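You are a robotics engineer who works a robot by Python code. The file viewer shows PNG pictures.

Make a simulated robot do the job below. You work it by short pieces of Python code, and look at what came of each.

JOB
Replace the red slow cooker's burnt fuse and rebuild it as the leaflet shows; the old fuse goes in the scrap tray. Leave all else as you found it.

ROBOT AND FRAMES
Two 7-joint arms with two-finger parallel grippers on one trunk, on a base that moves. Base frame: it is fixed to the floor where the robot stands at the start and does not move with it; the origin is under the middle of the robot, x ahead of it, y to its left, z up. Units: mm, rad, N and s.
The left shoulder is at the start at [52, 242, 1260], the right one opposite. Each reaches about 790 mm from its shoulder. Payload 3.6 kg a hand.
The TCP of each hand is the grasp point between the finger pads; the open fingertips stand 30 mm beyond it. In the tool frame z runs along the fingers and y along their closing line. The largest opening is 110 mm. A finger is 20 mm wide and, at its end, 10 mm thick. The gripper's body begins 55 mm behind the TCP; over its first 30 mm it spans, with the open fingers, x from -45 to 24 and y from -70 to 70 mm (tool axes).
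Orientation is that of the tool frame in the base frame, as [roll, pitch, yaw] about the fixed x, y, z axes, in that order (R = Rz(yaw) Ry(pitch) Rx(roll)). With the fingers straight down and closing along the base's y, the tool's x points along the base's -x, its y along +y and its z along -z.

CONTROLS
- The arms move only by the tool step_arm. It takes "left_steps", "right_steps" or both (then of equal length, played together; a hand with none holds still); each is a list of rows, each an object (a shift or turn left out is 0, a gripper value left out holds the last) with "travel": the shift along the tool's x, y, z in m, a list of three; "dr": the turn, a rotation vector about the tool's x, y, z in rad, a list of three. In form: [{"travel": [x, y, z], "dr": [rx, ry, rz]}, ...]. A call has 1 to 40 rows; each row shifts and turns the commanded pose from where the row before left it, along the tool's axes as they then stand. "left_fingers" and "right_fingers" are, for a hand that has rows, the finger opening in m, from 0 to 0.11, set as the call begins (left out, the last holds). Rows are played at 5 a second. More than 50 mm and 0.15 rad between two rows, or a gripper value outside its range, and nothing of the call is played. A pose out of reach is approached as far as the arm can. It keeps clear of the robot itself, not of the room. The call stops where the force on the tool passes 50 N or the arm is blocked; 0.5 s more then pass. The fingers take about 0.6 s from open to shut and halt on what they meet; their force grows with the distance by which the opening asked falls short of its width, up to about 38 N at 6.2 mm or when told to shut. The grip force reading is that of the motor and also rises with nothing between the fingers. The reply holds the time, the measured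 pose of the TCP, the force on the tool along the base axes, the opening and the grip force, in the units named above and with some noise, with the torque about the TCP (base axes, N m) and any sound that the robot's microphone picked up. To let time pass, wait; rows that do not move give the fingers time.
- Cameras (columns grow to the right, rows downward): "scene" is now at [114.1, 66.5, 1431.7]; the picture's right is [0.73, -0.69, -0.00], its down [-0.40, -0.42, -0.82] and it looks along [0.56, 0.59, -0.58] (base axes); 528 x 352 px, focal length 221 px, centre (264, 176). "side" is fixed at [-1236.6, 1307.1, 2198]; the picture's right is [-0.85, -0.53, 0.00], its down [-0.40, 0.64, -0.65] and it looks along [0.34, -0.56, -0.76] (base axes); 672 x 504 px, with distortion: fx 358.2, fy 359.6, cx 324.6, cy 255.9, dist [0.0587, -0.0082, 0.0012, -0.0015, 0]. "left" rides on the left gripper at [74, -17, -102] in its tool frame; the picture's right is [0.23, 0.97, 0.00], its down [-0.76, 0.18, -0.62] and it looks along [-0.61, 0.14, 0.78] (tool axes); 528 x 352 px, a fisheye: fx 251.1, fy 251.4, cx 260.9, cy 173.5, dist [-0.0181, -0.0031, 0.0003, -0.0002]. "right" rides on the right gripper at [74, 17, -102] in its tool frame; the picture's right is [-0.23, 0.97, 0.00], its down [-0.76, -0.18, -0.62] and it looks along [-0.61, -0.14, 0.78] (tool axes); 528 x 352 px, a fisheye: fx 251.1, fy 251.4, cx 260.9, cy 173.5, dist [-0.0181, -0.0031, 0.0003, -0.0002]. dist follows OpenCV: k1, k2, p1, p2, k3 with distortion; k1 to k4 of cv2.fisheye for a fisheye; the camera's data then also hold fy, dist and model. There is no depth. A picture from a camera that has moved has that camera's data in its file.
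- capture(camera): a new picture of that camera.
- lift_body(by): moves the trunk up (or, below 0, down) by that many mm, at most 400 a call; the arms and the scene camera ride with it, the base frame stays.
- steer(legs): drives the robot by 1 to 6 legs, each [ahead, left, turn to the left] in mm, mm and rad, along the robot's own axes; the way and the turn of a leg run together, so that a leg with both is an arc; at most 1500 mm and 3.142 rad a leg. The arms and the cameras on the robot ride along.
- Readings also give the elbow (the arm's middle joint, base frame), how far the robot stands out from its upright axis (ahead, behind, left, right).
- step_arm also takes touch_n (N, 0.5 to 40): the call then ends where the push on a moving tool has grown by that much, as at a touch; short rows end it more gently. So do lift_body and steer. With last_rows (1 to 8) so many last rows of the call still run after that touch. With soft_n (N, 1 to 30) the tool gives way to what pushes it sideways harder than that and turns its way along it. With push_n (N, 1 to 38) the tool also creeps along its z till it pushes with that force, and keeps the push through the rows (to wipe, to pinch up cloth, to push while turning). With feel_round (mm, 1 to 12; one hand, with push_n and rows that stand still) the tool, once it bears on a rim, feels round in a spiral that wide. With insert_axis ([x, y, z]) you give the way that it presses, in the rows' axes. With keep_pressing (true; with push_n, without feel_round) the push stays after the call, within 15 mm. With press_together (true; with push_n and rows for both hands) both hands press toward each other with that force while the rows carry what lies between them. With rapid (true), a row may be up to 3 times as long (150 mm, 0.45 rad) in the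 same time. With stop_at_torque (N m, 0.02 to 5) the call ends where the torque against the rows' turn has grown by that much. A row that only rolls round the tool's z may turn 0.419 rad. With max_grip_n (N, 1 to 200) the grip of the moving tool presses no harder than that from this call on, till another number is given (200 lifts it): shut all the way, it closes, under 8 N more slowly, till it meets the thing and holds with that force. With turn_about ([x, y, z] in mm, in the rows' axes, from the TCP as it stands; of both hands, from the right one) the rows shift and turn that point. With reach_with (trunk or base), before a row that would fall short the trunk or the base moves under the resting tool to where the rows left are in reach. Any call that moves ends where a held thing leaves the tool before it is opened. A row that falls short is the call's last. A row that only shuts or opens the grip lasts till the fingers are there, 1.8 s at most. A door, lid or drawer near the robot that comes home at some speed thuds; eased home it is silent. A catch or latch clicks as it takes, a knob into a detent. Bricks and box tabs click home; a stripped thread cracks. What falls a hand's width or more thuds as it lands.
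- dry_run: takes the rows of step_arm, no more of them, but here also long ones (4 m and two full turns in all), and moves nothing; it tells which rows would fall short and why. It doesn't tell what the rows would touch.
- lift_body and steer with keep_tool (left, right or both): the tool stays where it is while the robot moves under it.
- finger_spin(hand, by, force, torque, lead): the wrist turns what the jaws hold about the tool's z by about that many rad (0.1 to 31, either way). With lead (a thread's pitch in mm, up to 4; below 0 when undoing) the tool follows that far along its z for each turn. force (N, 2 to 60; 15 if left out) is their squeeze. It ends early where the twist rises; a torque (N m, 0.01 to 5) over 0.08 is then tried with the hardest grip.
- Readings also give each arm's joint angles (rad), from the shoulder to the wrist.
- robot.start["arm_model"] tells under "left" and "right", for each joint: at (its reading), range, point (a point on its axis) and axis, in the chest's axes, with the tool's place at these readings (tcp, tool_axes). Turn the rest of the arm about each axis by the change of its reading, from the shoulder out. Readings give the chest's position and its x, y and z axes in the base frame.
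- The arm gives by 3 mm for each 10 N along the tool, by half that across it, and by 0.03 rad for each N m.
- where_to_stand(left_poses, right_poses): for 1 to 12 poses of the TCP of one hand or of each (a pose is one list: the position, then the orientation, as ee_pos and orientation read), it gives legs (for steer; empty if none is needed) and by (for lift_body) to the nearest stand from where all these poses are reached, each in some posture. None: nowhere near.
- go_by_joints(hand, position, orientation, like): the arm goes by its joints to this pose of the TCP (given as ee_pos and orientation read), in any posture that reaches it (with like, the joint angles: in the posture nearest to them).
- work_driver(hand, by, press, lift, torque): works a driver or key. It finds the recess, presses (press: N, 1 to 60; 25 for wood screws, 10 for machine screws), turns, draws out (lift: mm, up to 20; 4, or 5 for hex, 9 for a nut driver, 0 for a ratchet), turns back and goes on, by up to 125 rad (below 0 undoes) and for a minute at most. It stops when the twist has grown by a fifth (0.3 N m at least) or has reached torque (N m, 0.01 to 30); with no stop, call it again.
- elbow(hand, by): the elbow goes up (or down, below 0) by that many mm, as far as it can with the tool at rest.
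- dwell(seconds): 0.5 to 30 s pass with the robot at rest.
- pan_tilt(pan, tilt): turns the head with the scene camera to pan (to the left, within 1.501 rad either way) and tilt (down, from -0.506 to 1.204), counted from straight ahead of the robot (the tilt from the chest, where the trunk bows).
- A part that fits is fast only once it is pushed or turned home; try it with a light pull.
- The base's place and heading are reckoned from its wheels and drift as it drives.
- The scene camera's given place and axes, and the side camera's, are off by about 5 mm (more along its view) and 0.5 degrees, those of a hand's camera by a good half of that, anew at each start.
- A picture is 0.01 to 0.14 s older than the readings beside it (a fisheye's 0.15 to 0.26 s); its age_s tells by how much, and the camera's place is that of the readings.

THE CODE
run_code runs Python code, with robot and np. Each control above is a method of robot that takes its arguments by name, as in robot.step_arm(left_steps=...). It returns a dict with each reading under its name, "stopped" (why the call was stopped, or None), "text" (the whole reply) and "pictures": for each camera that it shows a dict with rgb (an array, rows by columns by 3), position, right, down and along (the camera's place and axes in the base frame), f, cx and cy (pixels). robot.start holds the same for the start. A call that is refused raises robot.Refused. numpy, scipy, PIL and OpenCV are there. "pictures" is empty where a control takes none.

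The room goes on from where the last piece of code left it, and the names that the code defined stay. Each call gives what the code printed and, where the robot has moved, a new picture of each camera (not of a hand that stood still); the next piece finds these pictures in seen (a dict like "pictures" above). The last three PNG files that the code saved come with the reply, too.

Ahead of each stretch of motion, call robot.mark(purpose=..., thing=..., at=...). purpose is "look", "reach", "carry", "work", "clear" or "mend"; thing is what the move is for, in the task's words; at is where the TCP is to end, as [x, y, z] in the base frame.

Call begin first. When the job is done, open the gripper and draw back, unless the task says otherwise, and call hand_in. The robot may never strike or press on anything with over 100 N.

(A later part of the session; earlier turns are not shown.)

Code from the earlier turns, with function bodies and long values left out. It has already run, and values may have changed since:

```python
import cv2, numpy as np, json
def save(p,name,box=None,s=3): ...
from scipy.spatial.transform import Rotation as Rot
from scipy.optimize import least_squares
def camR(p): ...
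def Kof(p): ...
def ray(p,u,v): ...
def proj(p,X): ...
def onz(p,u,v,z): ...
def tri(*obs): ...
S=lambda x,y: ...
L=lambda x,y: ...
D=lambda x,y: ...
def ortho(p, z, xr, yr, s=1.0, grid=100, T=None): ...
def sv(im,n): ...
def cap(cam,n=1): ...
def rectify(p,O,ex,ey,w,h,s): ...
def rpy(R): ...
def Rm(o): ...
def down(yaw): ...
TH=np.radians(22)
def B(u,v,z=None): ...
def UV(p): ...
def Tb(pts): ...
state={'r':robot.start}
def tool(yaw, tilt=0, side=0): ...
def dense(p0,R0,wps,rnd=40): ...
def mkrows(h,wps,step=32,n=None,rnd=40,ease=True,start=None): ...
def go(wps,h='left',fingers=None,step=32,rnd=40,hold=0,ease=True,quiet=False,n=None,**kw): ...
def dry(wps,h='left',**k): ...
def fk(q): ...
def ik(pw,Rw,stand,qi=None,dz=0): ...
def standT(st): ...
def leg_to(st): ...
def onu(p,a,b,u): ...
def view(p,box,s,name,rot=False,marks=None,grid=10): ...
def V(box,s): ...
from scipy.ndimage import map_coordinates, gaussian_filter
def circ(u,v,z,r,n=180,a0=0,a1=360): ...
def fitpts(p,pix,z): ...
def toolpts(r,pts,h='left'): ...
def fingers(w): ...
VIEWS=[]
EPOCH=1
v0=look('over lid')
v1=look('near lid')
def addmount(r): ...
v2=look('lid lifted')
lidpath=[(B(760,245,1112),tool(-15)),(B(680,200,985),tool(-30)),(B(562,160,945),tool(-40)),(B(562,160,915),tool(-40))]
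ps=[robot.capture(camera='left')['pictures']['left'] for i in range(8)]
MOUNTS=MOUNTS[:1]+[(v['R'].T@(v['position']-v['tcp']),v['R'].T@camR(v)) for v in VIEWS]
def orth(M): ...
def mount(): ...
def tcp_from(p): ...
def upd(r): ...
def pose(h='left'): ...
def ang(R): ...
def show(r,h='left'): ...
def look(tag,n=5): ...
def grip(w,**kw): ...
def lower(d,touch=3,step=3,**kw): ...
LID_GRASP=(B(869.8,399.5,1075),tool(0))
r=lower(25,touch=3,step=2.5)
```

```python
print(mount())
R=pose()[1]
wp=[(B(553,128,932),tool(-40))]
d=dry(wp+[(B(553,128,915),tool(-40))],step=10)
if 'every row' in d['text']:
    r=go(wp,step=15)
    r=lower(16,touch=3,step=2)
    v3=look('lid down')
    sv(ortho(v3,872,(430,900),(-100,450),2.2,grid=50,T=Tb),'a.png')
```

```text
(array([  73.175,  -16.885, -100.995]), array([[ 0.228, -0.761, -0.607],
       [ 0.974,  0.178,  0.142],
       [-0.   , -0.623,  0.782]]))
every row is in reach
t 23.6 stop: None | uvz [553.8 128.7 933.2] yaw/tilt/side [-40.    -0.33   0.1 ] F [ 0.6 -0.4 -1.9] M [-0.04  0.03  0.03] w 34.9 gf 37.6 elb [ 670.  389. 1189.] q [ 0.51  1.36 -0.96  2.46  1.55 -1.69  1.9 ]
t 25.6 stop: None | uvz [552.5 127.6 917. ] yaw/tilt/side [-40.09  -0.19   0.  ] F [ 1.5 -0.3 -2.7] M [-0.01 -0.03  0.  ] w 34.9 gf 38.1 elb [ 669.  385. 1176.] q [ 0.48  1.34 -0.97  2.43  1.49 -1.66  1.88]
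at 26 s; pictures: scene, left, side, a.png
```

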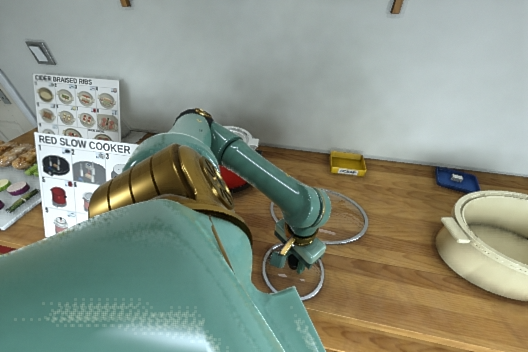

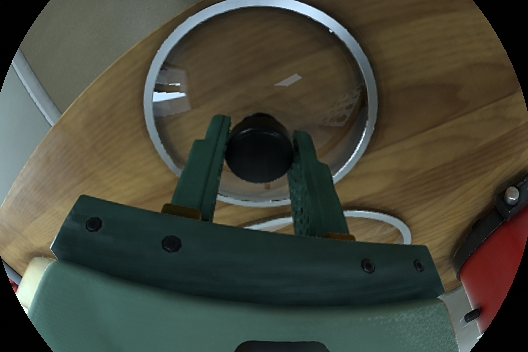

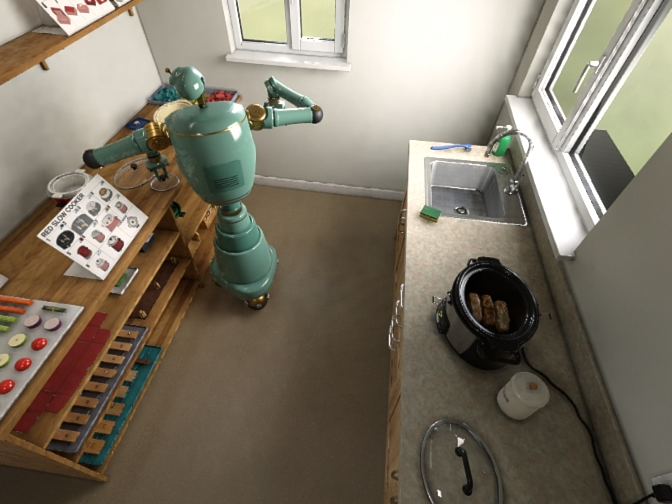

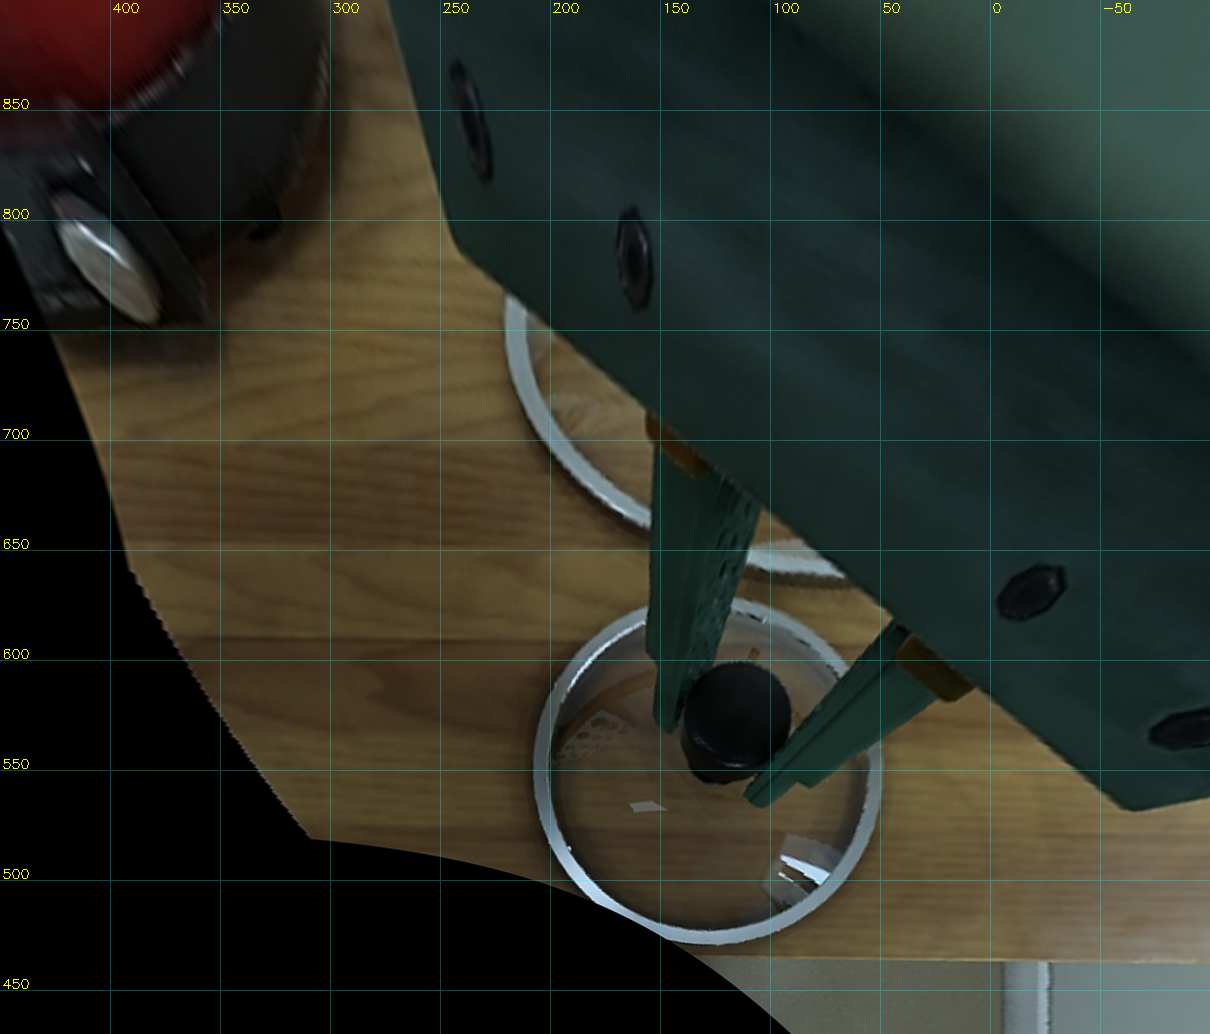

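```python
r=upd(robot.elbow(hand='left',by=90)); show(r)
r=lower(12,touch=3,step=1.5)
LID_SET=pose()
```

```text
t 28.0 stop: None | uvz [552.2 128.1 916.6] yaw/tilt/side [-40.08  -0.16  -0.04] F [-0.6  0.3 -3.3] M [ 0.    0.01 -0.01] w 34.9 gf 37.8 elb [ 697.  323. 1264.] q [ 1.89  1.24 -2.54  2.43  1.35 -1.23  1.95]
t 29.0 stop: stopped in row 3 (left hand): the force on the tool changed by as much as was asked; the commanded pose now lies on the row's line, as far along as the tool got | uvz [552.2 127.6 916.5] yaw/tilt/side [-40.06  -0.2   -0.04] F [-1.  -0.4 -1.2] M [-0.08  0.03 -0.03] w 34.9 gf 38.1 elb [ 698.  322. 1265.] q [ 1.88  1.24 -2.52  2.42  1.35 -1.23  1.94]
  >> stopped in row 3 (left hand): the force on the tool changed by as much as was asked; the commanded pose now lies on the row's line, as far along as the tool got
at 29 s; pictures: scene, side
```

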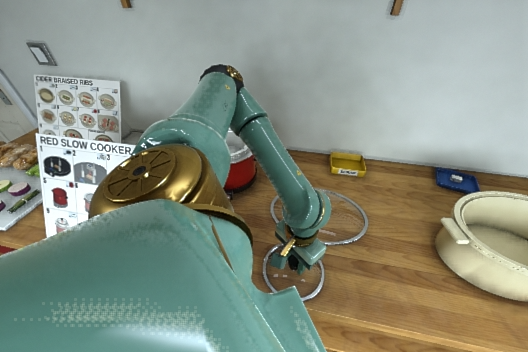

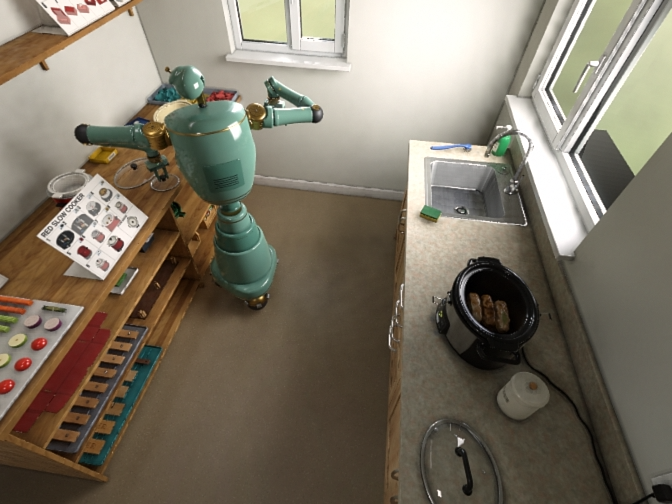

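```python
robot.mark(purpose='clear',thing='lid',at=list(map(float,LID_SET[0]+[0,0,65])))
r=grip(58)
r=upd(robot.lift_body(by=65)); show(r); print(r['chest position'],r['chest axes'])
v4=look('above lid on bench')
robot.mark(purpose='reach',thing='crock',at=list(map(float,B(811,342,1042))))
wp=[(B(680,210,1075),tool(-42)),(B(811,342,1100),tool(-45))]
d=dry(wp)
if 'every row' in d['text']:
    r=go(wp,fingers=55)
    v5=look('over crock rim')
    save(v5,'a.png',(60,0,528,300),3.2)
```

```text
t 29.5 stop: None | uvz [552.6 128.4 916.7] yaw/tilt/side [-40.06  -0.25  -0.06] F [0.3 0.2 0.3] M [-0.   -0.03 -0.02] w 57.7 gf 0.1 elb [ 698.  322. 1265.] q [ 1.87  1.24 -2.52  2.42  1.35 -1.23  1.94]
t 30.9 stop: None | uvz [552.9 128.6 980.7] yaw/tilt/side [-39.96  -0.34   0.12] F [ 0.2 -0.6  0.3] M [0.02 0.   0.01] w 57.7 gf 0.0 elb [ 680.  365. 1279.] q [ 1.15  1.34 -1.73  2.38  1.46 -1.48  1.88]
[92.0, 217.9, 1329.3] [[0.811, -0.5829, -0.051], [0.5836, 0.812, 0.0], [0.0414, -0.0298, 0.9987]]
every row is in reach
t 34.0 stop: None | uvz [ 810.6  341.5 1100.5] yaw/tilt/side [-45.17   0.37  -0.55] F [-0.8  0.1 -0.4] M [0.   0.01 0.01] w 54.6 gf 0.0 elb [ 587.  519. 1349.] q [ 1.41  1.97 -1.56  1.72  2.12 -1.63  0.46]
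at 34 s; pictures: scene, right, left, side, a.png
```

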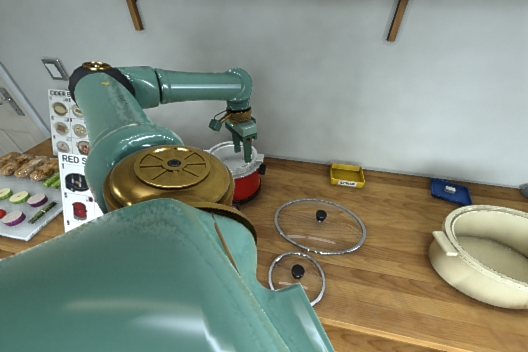

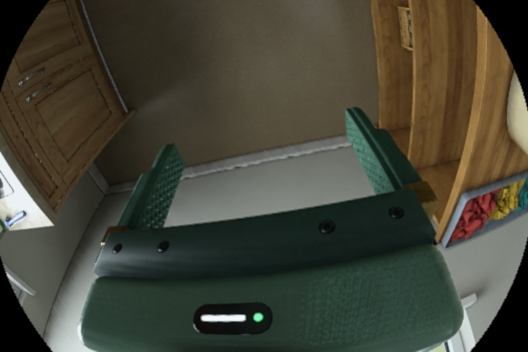

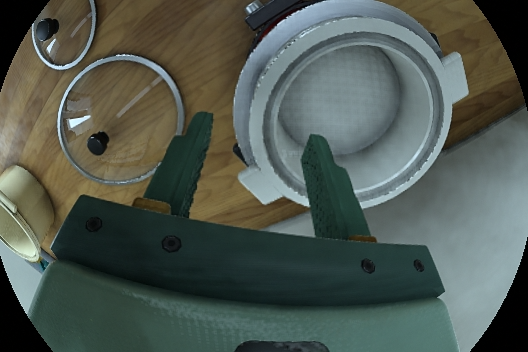

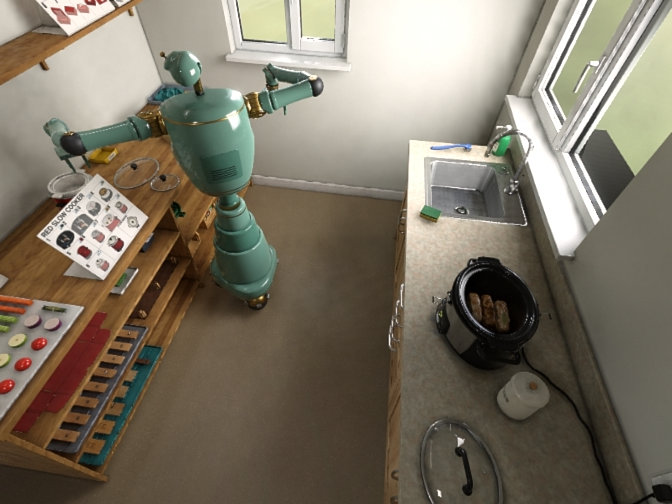

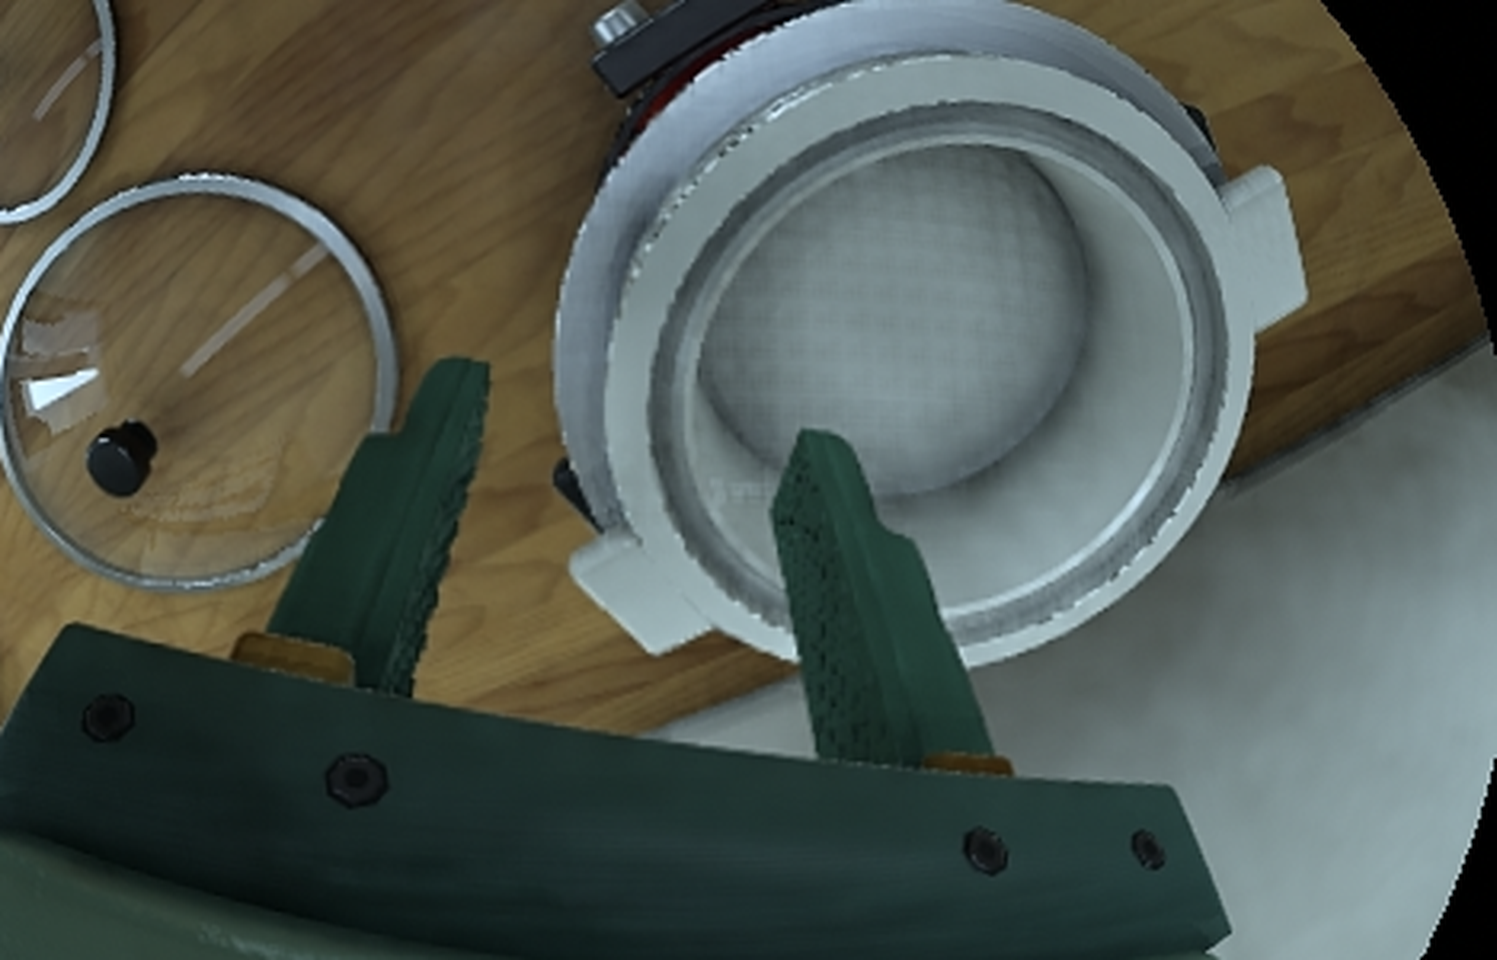

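```python
CAL=np.zeros(6)  # correction of hand camera in its own axes: shift mm, turn mrad
def corr(p,c=None):
    c=CAL if c is None else c
    q=dict(p); R=orth(camR(p)); q['position']=np.array(p['position'])+R@c[:3]; R2=R@Rot.from_rotvec(c[3:]/1000).as_matrix()
    q['right'],q['down'],q['along']=R2.T
    if 'W' in p:  # drift of this epoch: true = W(given)
        Wr,Wt=p['W']; q['position']=Wr@q['position']+Wt; q['right'],q['down'],q['along']=(Wr@R2).T
    return q
def woodmask(p):
    im=cv2.GaussianBlur(p['rgb'],(0,0),1).astype(float); r,g,b=im[...,0],im[...,1],im[...,2]
    m=(r>b*1.35)&(r>g*1.02)&(g>r*.58)&(g>b*1.15)&(r>35)
    yy,xx=np.mgrid[:352,:528]; m&=np.hypot(xx-261,yy-173.5)<245; m&=yy<190+(xx-80)*.1; m[:2]=False
    return cv2.erode(m.astype(np.uint8),np.ones((5,5),np.uint8))
GU=(470,1075); GV=(-250,850); GS=1.5
gu,gv=np.meshgrid(np.arange(*GU,GS),np.arange(*GV,GS),indexing='ij')
def benchimg(p,z,c=None,excl=()):
    q=corr(p,c); pts=Tb(np.c_[gu.ravel(),gv.ravel(),np.full(gu.size,z)]); uv=proj(q,pts).astype(np.float32)
    mx,my=uv[:,0].reshape(gu.shape),uv[:,1].reshape(gu.shape)
    g=np.log(p['rgb'][...,:2].astype(np.float32).mean(2)+8)
    im=cv2.remap(g,mx,my,cv2.INTER_CUBIC); m=cv2.remap(woodmask(p),mx,my,cv2.INTER_NEAREST).astype(np.float32)
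    d=np.linalg.norm(pts-q['position'],axis=1).reshape(gu.shape); m*=(d<520)&((q['position'][2]-z)/d>.42)
    m*=(((gu-750)/125)**2+((gv-70)/165)**2>1)
    for e in excl: m*=np.hypot(gu-e[0],gv-e[1])>e[2]
    bl=lambda s: cv2.GaussianBlur(im*m,(0,0),s)/(cv2.GaussianBlur(m,(0,0),s)+1e-6)
    return (bl(1.0)-bl(6))*m,m
def match(A,Bb,hw=20,sr=9,stride=20,minc=.75):
    (a,ma),(b,mb)=A,Bb; out=[]
    for i in range(hw+sr,a.shape[0]-hw-sr,stride):
        for j in range(hw+sr,a.shape[1]-hw-sr,stride):
            if ma[i-hw:i+hw+1,j-hw:j+hw+1].mean()<.97 or mb[i-hw-3:i+hw+4,j-hw-3:j+hw+4].mean()<.95: continue
            cc=cv2.matchTemplate(b[i-hw-sr:i+hw+sr+1,j-hw-sr:j+hw+sr+1],a[i-hw:i+hw+1,j-hw:j+hw+1],cv2.TM_CCOEFF_NORMED)
            y,x=np.unravel_index(cc.argmax(),cc.shape)
            if cc[y,x]<minc or y in(0,2*sr) or x in(0,2*sr): continue
            g=np.array([cc[y+1,x]-cc[y-1,x],cc[y,x+1]-cc[y,x-1]])/2
            hxy=(cc[y+1,x+1]+cc[y-1,x-1]-cc[y+1,x-1]-cc[y-1,x+1])/4
            H=-np.array([[cc[y+1,x]+cc[y-1,x]-2*cc[y,x],hxy],[hxy,cc[y,x+1]+cc[y,x-1]-2*cc[y,x]]])
            if np.linalg.eigvalsh(H)[0]<2e-3: continue
            d=np.linalg.solve(H,g)
            if np.abs(d).max()>1.2: continue
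            out.append((np.array([gu[i,j],gv[i,j]]),np.array([gu[i,j]+(y-sr+d[0])*GS,gv[i,j]+(x-sr+d[1])*GS]),np.linalg.cholesky(H/(1.02-cc[y,x])).T))
    return out
def camrays(p,pix):
    pix=np.atleast_2d(pix); x=(pix[:,0]-p['cx'])/p['f']; y=(pix[:,1]-p['cy'])/p['fy']; td=np.maximum(np.hypot(x,y),1e-9); k=p['dist']; t=td.copy()
    for i in range(15): t=td/(1+k[0]*t**2+k[1]*t**4+k[2]*t**6+k[3]*t**8)
    return np.c_[np.sin(t)*x/td,np.sin(t)*y/td,np.cos(t)]
def hit(q,dc,z):
    d=dc@camR(q).T; X=q['position']+d*((z-q['position'][2])/d[:,2])[:,None]
    c,s=np.cos(TH),np.sin(TH); return np.c_[X[:,0]*c+X[:,1]*s,-X[:,0]*s+X[:,1]*c]
def pairs_of(vs,zb,others=None,**k):
    ims=[benchimg(v,zb) for v in vs]; prs=[]
    for i in range(len(vs)):
        for j in range(i+1,len(vs)):
            ms=match(ims[i],ims[j],**k)
            if len(ms)<3: continue
            da=camrays(vs[i],proj(corr(vs[i]),Tb(np.array([[*m[0],zb] for m in ms])))); db=camrays(vs[j],proj(corr(vs[j]),Tb(np.array([[*m[1],zb] for m in ms]))))
            prs.append((vs[i],vs[j],da,db,np.array([m[2] for m in ms])))
    return prs
def woodres(prs,c,zb):
    return np.concatenate([np.einsum('nij,nj->ni',W,hit(corr(a,c),da,zb)-hit(corr(b,c),db,zb)).ravel() for a,b,da,db,W in prs])
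ZB=866.
vs=[v for v in VIEWS]
for it in range(2):
    prs=pairs_of(vs,ZB); print([(a['tag'],b['tag'],len(da)) for a,b,da,db,W in prs])
    f=lambda x: np.r_[woodres(prs,x[:6],x[6])/0.4,x[:3]/2.5,x[3:6]/5]
    s=least_squares(f,np.r_[CAL,ZB],loss='soft_l1'); print(s.x,np.sqrt(np.diag(np.linalg.inv(s.jac.T@s.jac))),np.std(woodres(prs,CAL,ZB)),np.std(woodres(prs,s.x[:6],s.x[6])))
    CAL=s.x[:6]; ZB=s.x[6]
```

```text
[('near lid', 'lid lifted', 33), ('lid down', 'lid down', 6), ('lid down', 'above lid on bench', 14), ('lid down', 'above lid on bench', 13), ('above lid on bench', 'over crock rim', 4)]
[  8.925  -0.684 -42.552  -7.936 -17.289  -3.6   895.986] [3.25  2.583 9.778 1.524 1.967 1.147 7.811] 1.642478753224933 1.4096532087219962
[('over lid', 'near lid', 3), ('near lid', 'lid lifted', 33), ('lid down', 'lid down', 9), ('lid down', 'above lid on bench', 17), ('lid down', 'above lid on bench', 15), ('above lid on bench', 'over crock rim', 5)]
[  7.411  -0.783 -44.026  -7.759 -15.644  -3.807 897.076] [2.814 2.565 8.612 1.101 1.652 0.938 7.08 ] 1.1676759470949996 1.1679918514549092
at 34 s; pictures: none, as the robot has not moved
```

```python
CAL=np.zeros(6); ZB=866.
ims=[benchimg(v,ZB) for v in VIEWS]
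print([v['tag'] for v in VIEWS])
t=[np.clip(128+im*1500,0,255).astype(np.uint8)[::-1,::-1] for im,m in ims]
t=t+[np.zeros_like(t[0])]*(8-len(t))
sv(np.vstack([np.hstack(t[i:i+2]) for i in (0,2,4,6)]),'a.png')
```

```text
['over lid', 'near lid', 'lid lifted', 'lid down', 'lid down', 'above lid on bench', 'over crock rim']
at 34 s; pictures: a.png
```

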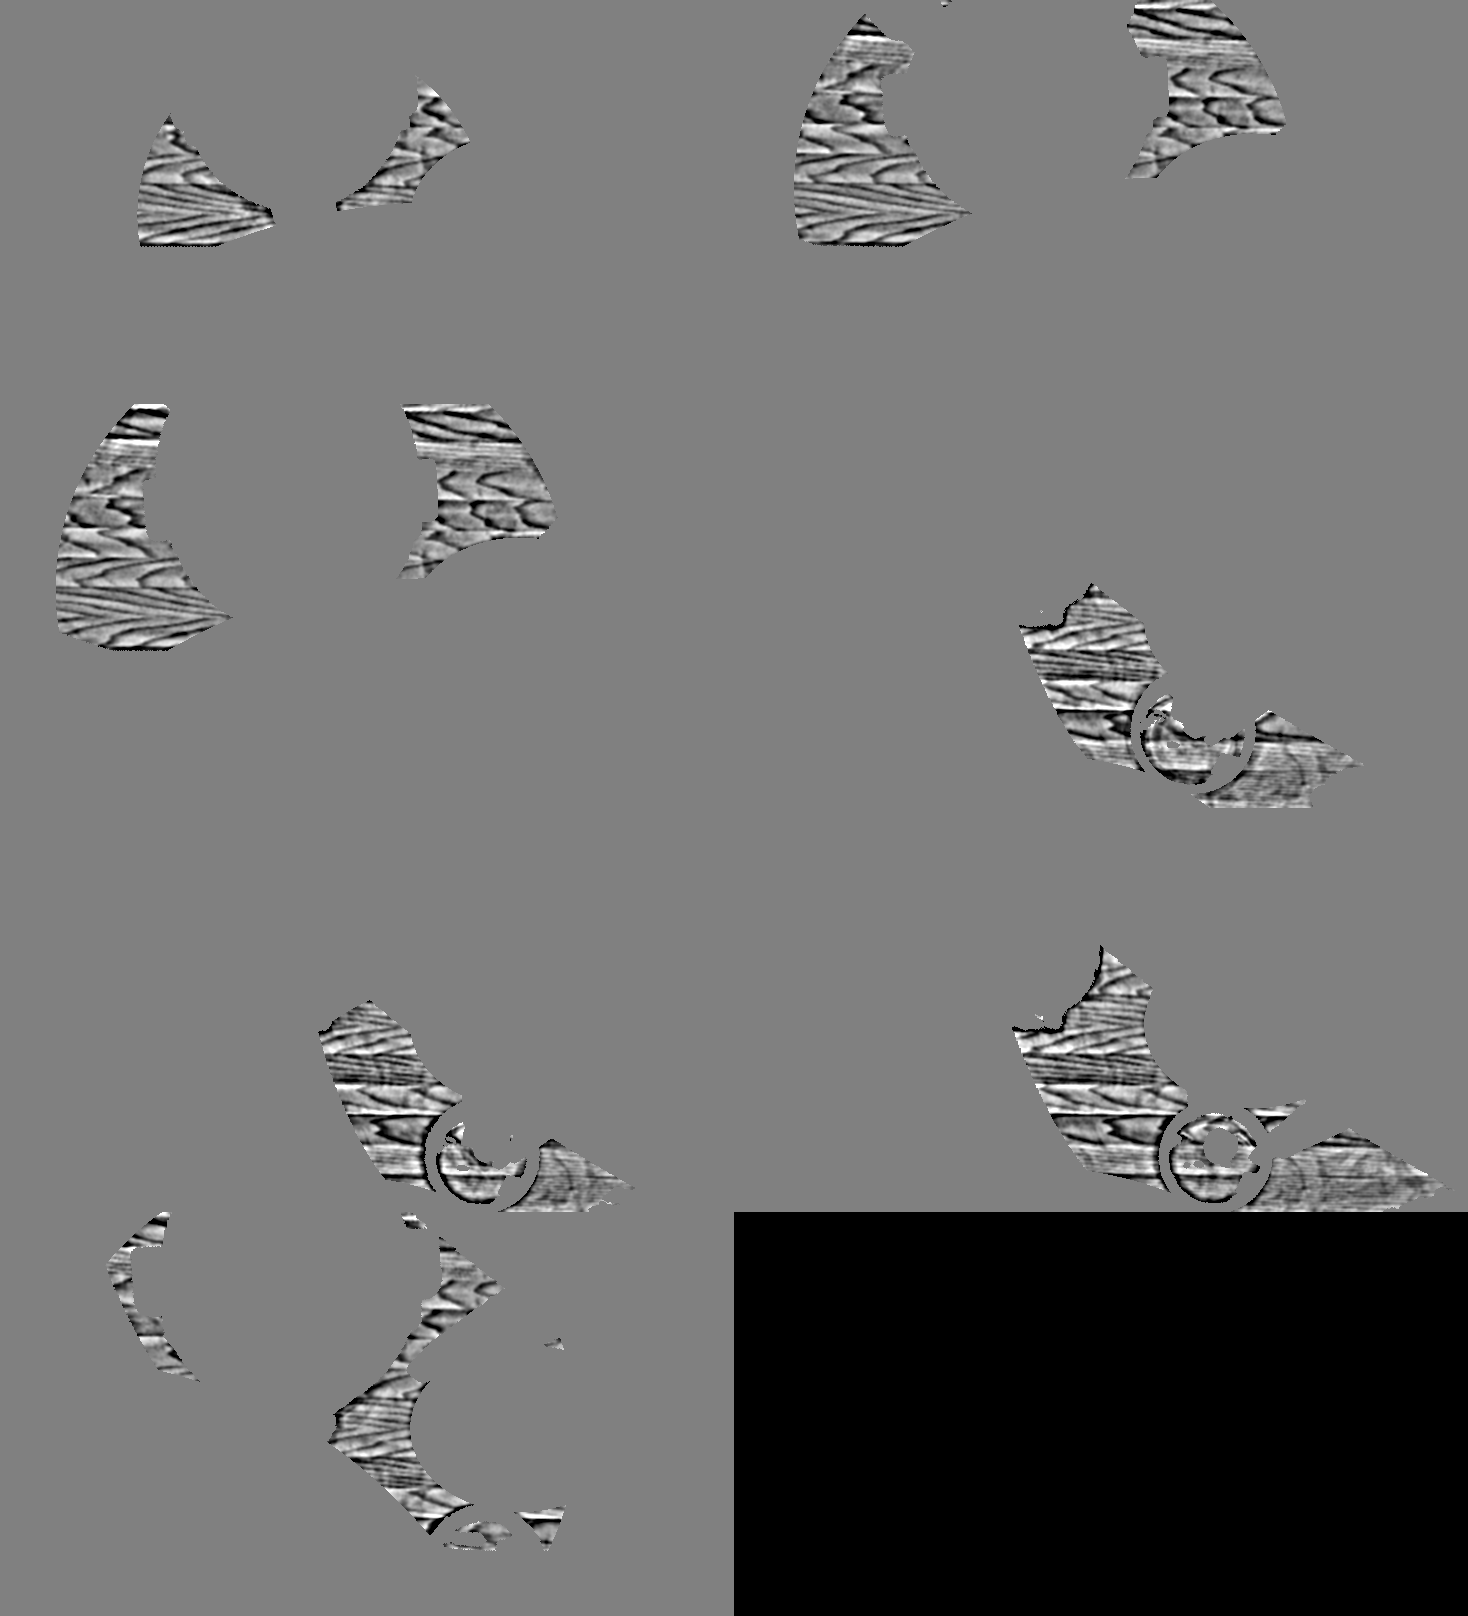

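```python
EXCL=[(552,128,100),(577,165,95)]
def pairs_of(vs,zb,**k):
    ims=[benchimg(v,zb,excl=EXCL) for v in vs]; prs=[]
    for i in range(len(vs)):
        for j in range(i+1,len(vs)):
            if (ims[i][1]*ims[j][1]).sum()<1500: continue
            ms=match(ims[i],ims[j],**k)
            if len(ms)<3: continue
            da=camrays(vs[i],proj(corr(vs[i]),Tb(np.array([[*m[0],zb] for m in ms])))); db=camrays(vs[j],proj(corr(vs[j]),Tb(np.array([[*m[1],zb] for m in ms]))))
            prs.append((vs[i],vs[j],da,db,np.array([m[2] for m in ms])))
    return prs
def rob(r,c=2): return np.sign(r)*np.sqrt(2*c*c*(np.sqrt(1+(r/c)**2)-1))
prs=pairs_of(VIEWS,ZB,hw=12,stride=10,sr=7,minc=.85)
f=lambda x: np.r_[rob(woodres(prs,x[:6],x[6])/0.7),x[:3]/2,x[3:6]/5]
s=least_squares(f,np.r_[CAL,ZB]); print(s.x,np.sqrt(np.diag(np.linalg.inv(s.jac.T@s.jac))),np.std(woodres(prs,CAL,ZB)),np.std(woodres(prs,s.x[:6],s.x[6])))
for a_,b_,da,db,W in prs:
    for c,z in ((CAL,ZB),(s.x[:6],s.x[6])):
        d=hit(corr(a_,c),da,z)-hit(corr(b_,c),db,z); print(a_['tag'],'|',b_['tag'],len(da),np.median(d,0),d.std(0),end='   ')
    print()
M=np.array([m[0] for m in MOUNTS]); print(M.std(0),len(M))
```

```text
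[  3.54    7.842  -8.105  -4.415  -7.773  -0.387 875.973] [0.212 1.204 1.471 0.319 0.423 0.253 1.875] 1.8687101581500731 1.4933066864257754
over lid | near lid 22 [-0.578  1.238] [0.302 0.601]   over lid | near lid 22 [-0.058  0.668] [0.358 0.569]   
over lid | lid lifted 25 [-0.405  1.676] [0.22  0.237]   over lid | lid lifted 25 [0.125 1.007] [0.168 0.257]   
over lid | over crock rim 3 [ 0.261 -1.864] [0.071 0.733]   over lid | over crock rim 3 [-0.07  -0.285] [0.066 0.754]   
near lid | lid lifted 202 [0.07  0.459] [0.89  0.909]   near lid | lid lifted 202 [0.148 0.341] [0.893 0.908]   
near lid | over crock rim 6 [ 0.002 -1.5  ] [0.131 0.243]   near lid | over crock rim 6 [-1.023  0.424] [0.13  0.248]   
lid lifted | over crock rim 6 [ 1.632 -3.184] [0.131 0.247]   lid lifted | over crock rim 6 [ 0.561 -1.124] [0.151 0.244]   
lid down | lid down 54 [0.092 1.102] [0.488 0.648]   lid down | lid down 54 [0.09  1.175] [0.33  0.498]   
lid down | above lid on bench 91 [-0.039 -1.436] [0.458 0.744]   lid down | above lid on bench 91 [-0.004 -0.722] [0.3  0.43]   
lid down | over crock rim 16 [-1.863 -0.905] [0.085 0.378]   lid down | over crock rim 16 [0.048 0.574] [0.2   0.442]   
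lid down | above lid on bench 60 [-0.349 -2.45 ] [0.243 0.457]   lid down | above lid on bench 60 [-0.186 -1.947] [0.249 0.54 ]   
lid down | over crock rim 16 [-1.951 -2.159] [0.116 0.376]   lid down | over crock rim 16 [ 0.007 -0.816] [0.201 0.478]   
above lid on bench | over crock rim 28 [-1.569  0.621] [0.114 0.454]   above lid on bench | over crock rim 28 [0.152 1.406] [0.118 0.44 ]   
[0.581 0.692 0.646] 12
at 34 s; pictures: none, as the robot has not moved
```

```python
def edgepts(p,pts3,pts3b,sr=4,sign=0,chan=None,thr=3):
    # subpixel edge near projected curve; pts3b = curve pushed outwards (gives normal side)
    q=corr(p); uv=proj(q,pts3); t=np.gradient(uv,axis=0); n=np.c_[t[:,1],-t[:,0]]; n/=np.linalg.norm(n,axis=1)[:,None]
    n*=np.sign(((proj(q,pts3b)-uv)*n).sum(1))[:,None]
    g=p['rgb'].astype(float); g=g.mean(2) if chan is None else g@np.array(chan); g=gaussian_filter(g,.6)
    ss=np.arange(-sr,sr+.01,.25); out=[]
    for a,b in zip(uv,n):
        if not(3<a[0]<524 and 3<a[1]<348): continue
        pr=map_coordinates(g,[a[1]+ss*b[1],a[0]+ss*b[0]],order=1); d=np.gradient(pr,.25); d=np.abs(d) if sign==0 else d*sign
        d=gaussian_filter(d,1.5); k=d.argmax()
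        if 1<k<len(ss)-2 and d[k]>thr: out.append(a+b*(ss[k]+.25*.5*(d[k-1]-d[k+1])/(d[k-1]-2*d[k]+d[k+1]-1e-9)))
    return np.array(out)
def cedge(p,c,arcs,**k):
    o=[edgepts(p,circ(*c,n=max(4,int((a1-a0)/2.5)),a0=a0,a1=a1),circ(*c[:3],c[3]+1,n=max(4,int((a1-a0)/2.5)),a0=a0,a1=a1),**k) for a0,a1 in arcs]
    return np.vstack([x for x in o if len(x)])
def fitcirc(obs,c0,fix=(),quiet=False):
    # obs: list of (view,pixels)
    data=[(corr(p),camrays(p,px)) for p,px in obs]; c0=np.array(c0,float); fr=[i for i in range(4) if i not in fix]
    def res(x):
        c=c0.copy(); c[fr]=x
        return np.concatenate([np.linalg.norm(hit(q,d,c[2])-c[:2],axis=1)-c[3] for q,d in data])
    s=least_squares(res,c0[fr],loss='soft_l1',f_scale=.4); c=c0.copy(); c[fr]=s.x
    if not quiet: print(c.round(2),'n',len(s.fun),'mad',np.median(np.abs(s.fun)).round(2))
    return c
CAL=np.zeros(6)
rimc=(870.2,401.2,1028,93.7)
o=[(v0,cedge(v0,rimc,[(-65,65)],sign=-1)),(v1,cedge(v1,rimc,[(-25,25),(45,70),(-70,-55)],sign=-1)),(v5,cedge(v5,rimc,[(-15,70)],sign=-1))]
print('rim outer'); rimc=fitcirc(o,rimc)
flc=(870.2,401.2,1010,107)
o=[(v0,cedge(v0,flc,[(115,160),(200,250)],sign=-1)),(v1,cedge(v1,flc,[(115,150),(215,245)],sign=-1)),(v5,cedge(v5,flc,[(115,150),(185,240)],sign=-1))]
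print('flange'); flc=fitcirc(o,flc)
inn=(*rimc[:3],81)
o=[(v0,cedge(v0,inn,[(0,360)],sign=1,sr=3)),(v1,cedge(v1,inn,[(-20,20),(60,150),(210,300)],sign=1,sr=3)),(v5,cedge(v5,inn,[(0,280)],sign=1))]
print('rim inner'); inn=fitcirc(o,inn)
view(corr(v5),(200,0,490,225),5,'a.png',marks=[(circ(*rimc),(255,0,0)),(circ(*flc),(0,255,0)),(circ(*inn),(255,255,0)),(circ(*inn[:2],1024,70),(0,255,255))])
sv(ortho(corr(v5),rimc[2],(740,1000),(260,540),5,grid=20,T=Tb),'b.png')
```

```text
rim outer
[ 863.55  399.31 1033.3    95.7 ] n 112 mad 0.55
flange
[ 870.64  400.4  1010.97  107.29] n 91 mad 0.33
rim inner
[ 866.83  400.02 1034.7    80.72] n 185 mad 0.42
at 34 s; pictures: a.png, b.png
```

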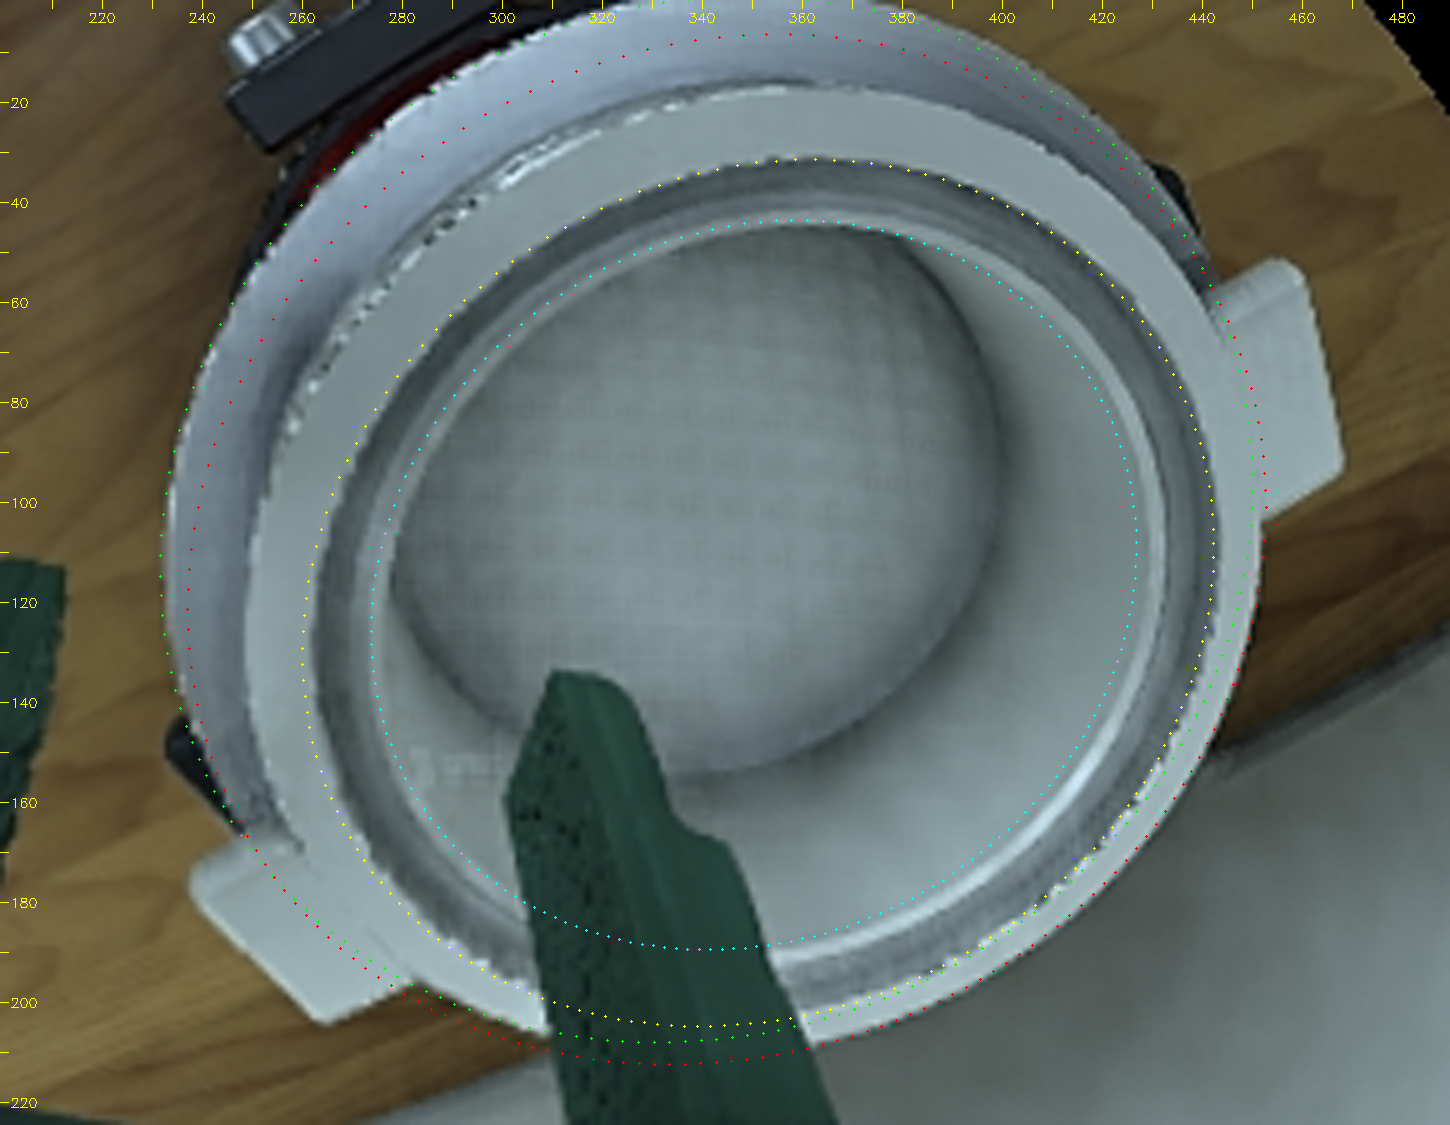

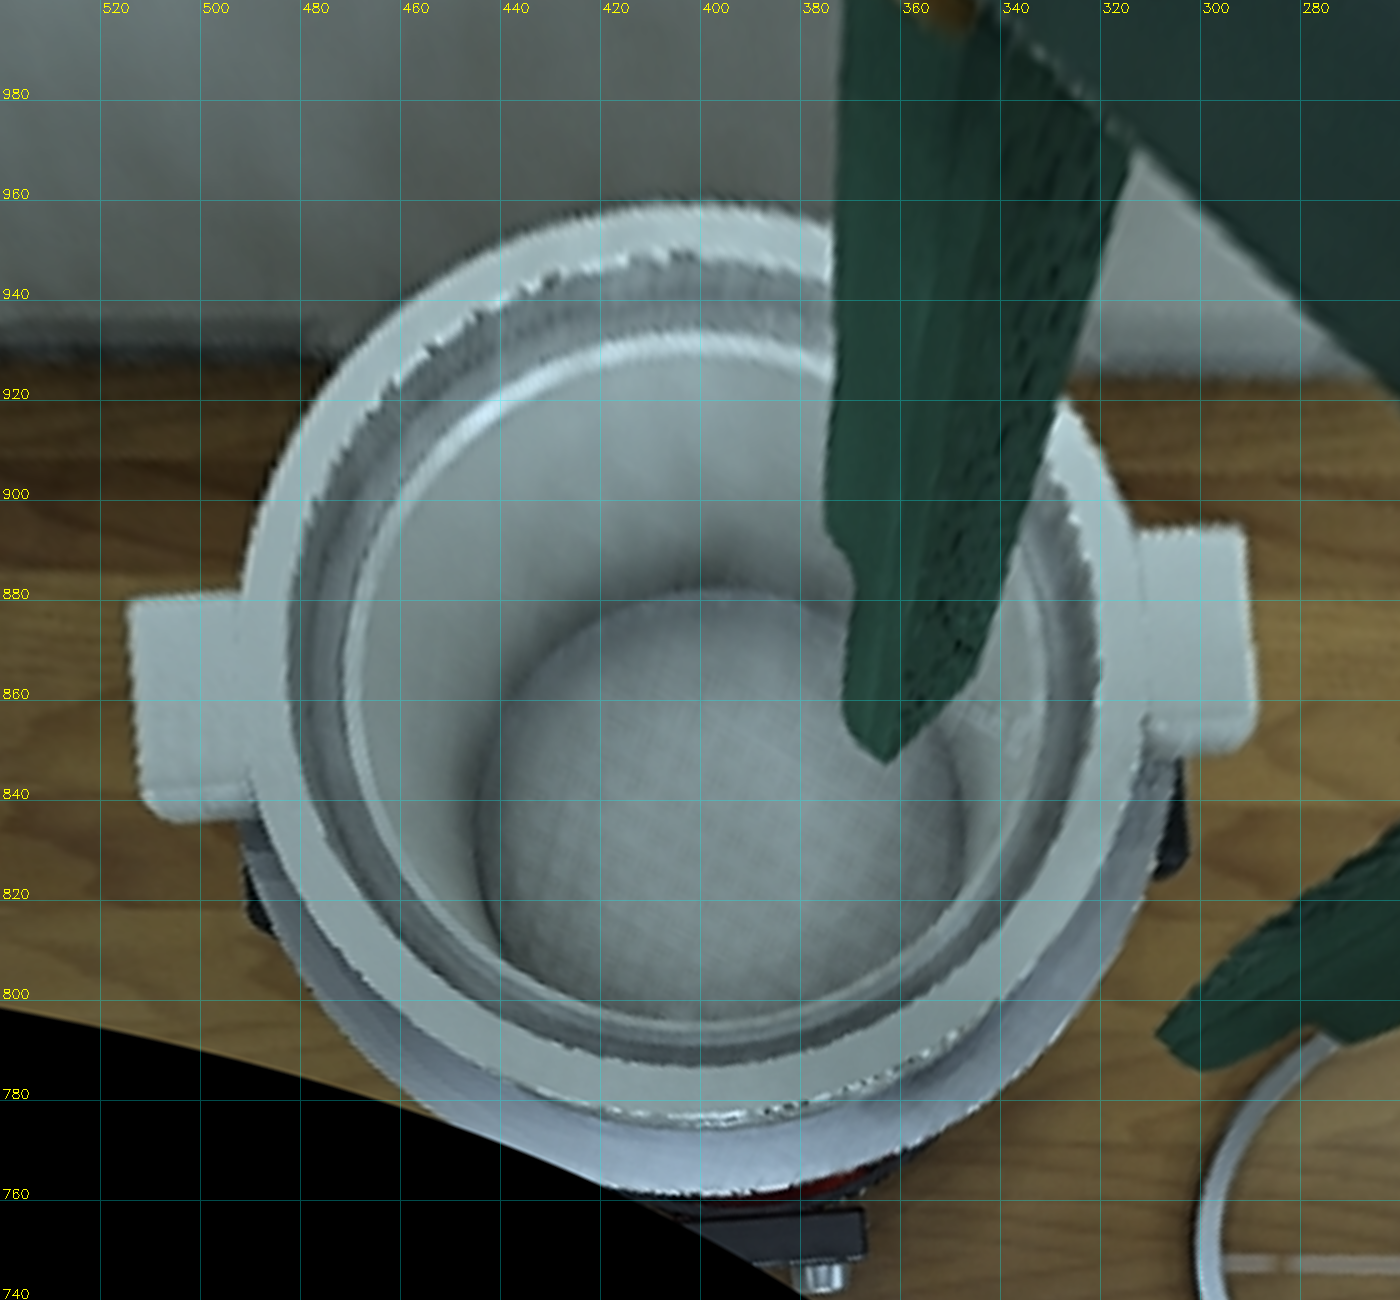

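```python
def rowz(dz,R=None):
    R=pose()[1] if R is None else R
    return {'travel':[float(x) for x in R.T@np.array([0,0,dz/1000])]}
r=go([(B(811.5,343.5,1050),tool(-45))],fingers=42,step=20)
rows=[rowz(-2)]*8+[rowz(1.5)]
r=upd(robot.step_arm(left_steps=rows,touch_n=3,last_rows=1)); show(r)
v6=look('astride crock rim')
view(v6,(170,40,400,230),6,'a.png')
```

```text
t 35.5 stop: None | uvz [ 811.5  343.8 1049.6] yaw/tilt/side [-45.13  -0.24   0.55] F [-0.3  0.6 -0.2] M [-0.02  0.01  0.02] w 41.7 gf 0.0 elb [ 593.  508. 1336.] q [ 1.42  1.92 -1.72  1.69  2.01 -1.46  0.4 ]
t 38.1 stop: None | uvz [ 811.8  344.3 1040.7] yaw/tilt/side [-45.12  -0.22   0.47] F [ 0.6 -0.   0.8] M [-0.01  0.    0.  ] w 41.7 gf 0.2 elb [ 597.  505. 1337.] q [ 1.41  1.91 -1.74  1.68  2.   -1.42  0.38]
  >> a touch in row 7; it went on from row 9
at 38 s; pictures: scene, left, side, a.png
```

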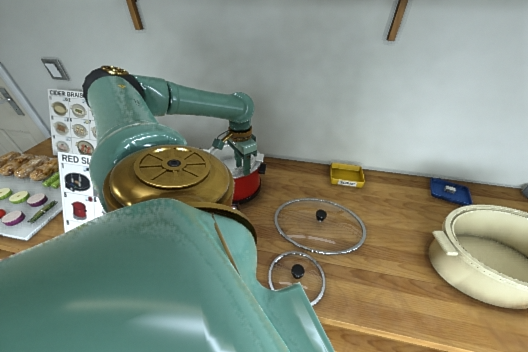

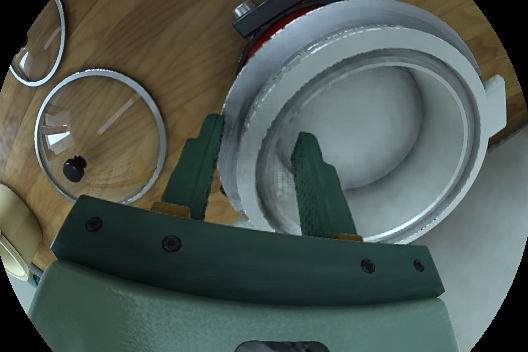

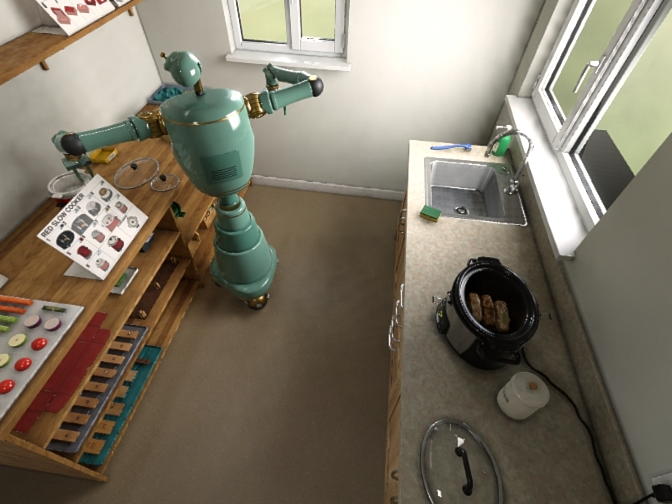

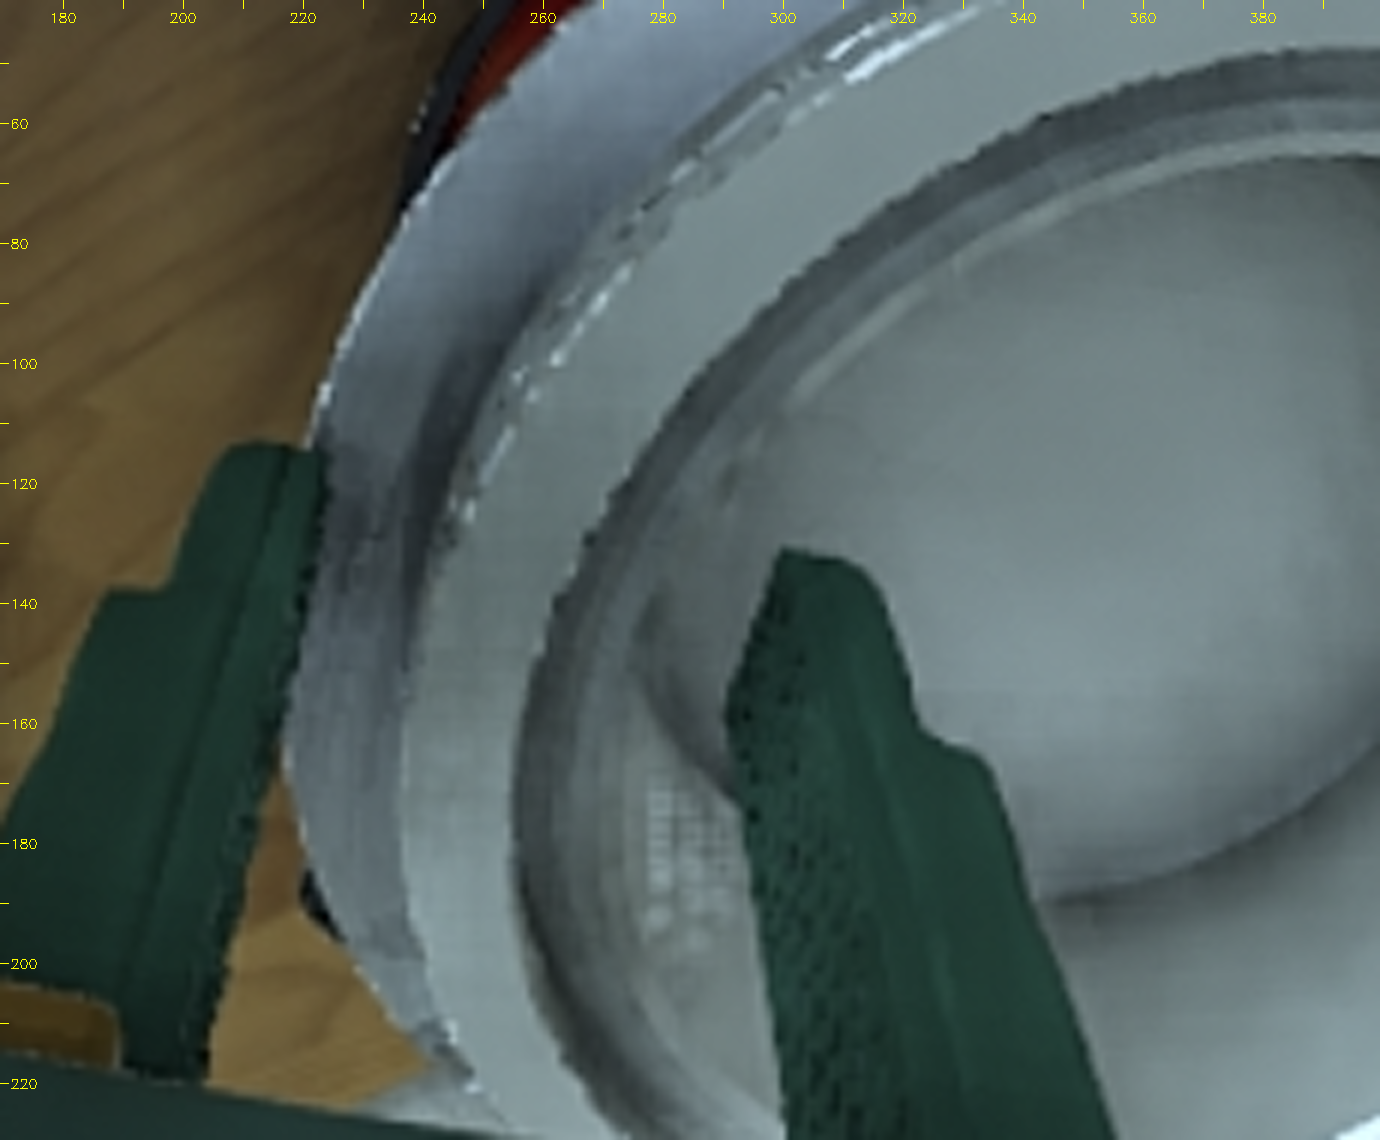

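```python
r=grip(0)
CROCK_GRASP=pose(); v7=look('crock gripped')
robot.mark(purpose='carry',thing='crock',at=list(map(float,B(795,625,985))))
r=go([(CROCK_GRASP[0]+[0,0,18],tool(-45))],n=5,hold=3)
v8=look('crock lifted 18')
sv(np.vstack([cv2.resize(v['rgb'][0:260,170:528],None,fx=3,fy=3,interpolation=cv2.INTER_CUBIC) for v in (v7,v8)]),'a.png')
```

```text
t 39.0 stop: None | uvz [ 813.   344.3 1041.1] yaw/tilt/side [-45.02  -0.25   0.51] F [-0.6  0.  -1.7] M [ 0.2  -0.17  0.11] w 22.6 gf 38.0 elb [ 597.  505. 1337.] q [ 1.41  1.91 -1.74  1.68  2.   -1.42  0.39]
t 40.8 stop: None | uvz [ 811.8  344.7 1059.6] yaw/tilt/side [-44.98  -0.04  -0.24] F [ 0.7 -0.7 -8. ] M [-0.42  0.44  0.03] w 22.6 gf 37.9 elb [ 594.  510. 1339.] q [ 1.4   1.94 -1.68  1.7   2.05 -1.48  0.4 ]
at 41 s; pictures: scene, left, side, a.png
```

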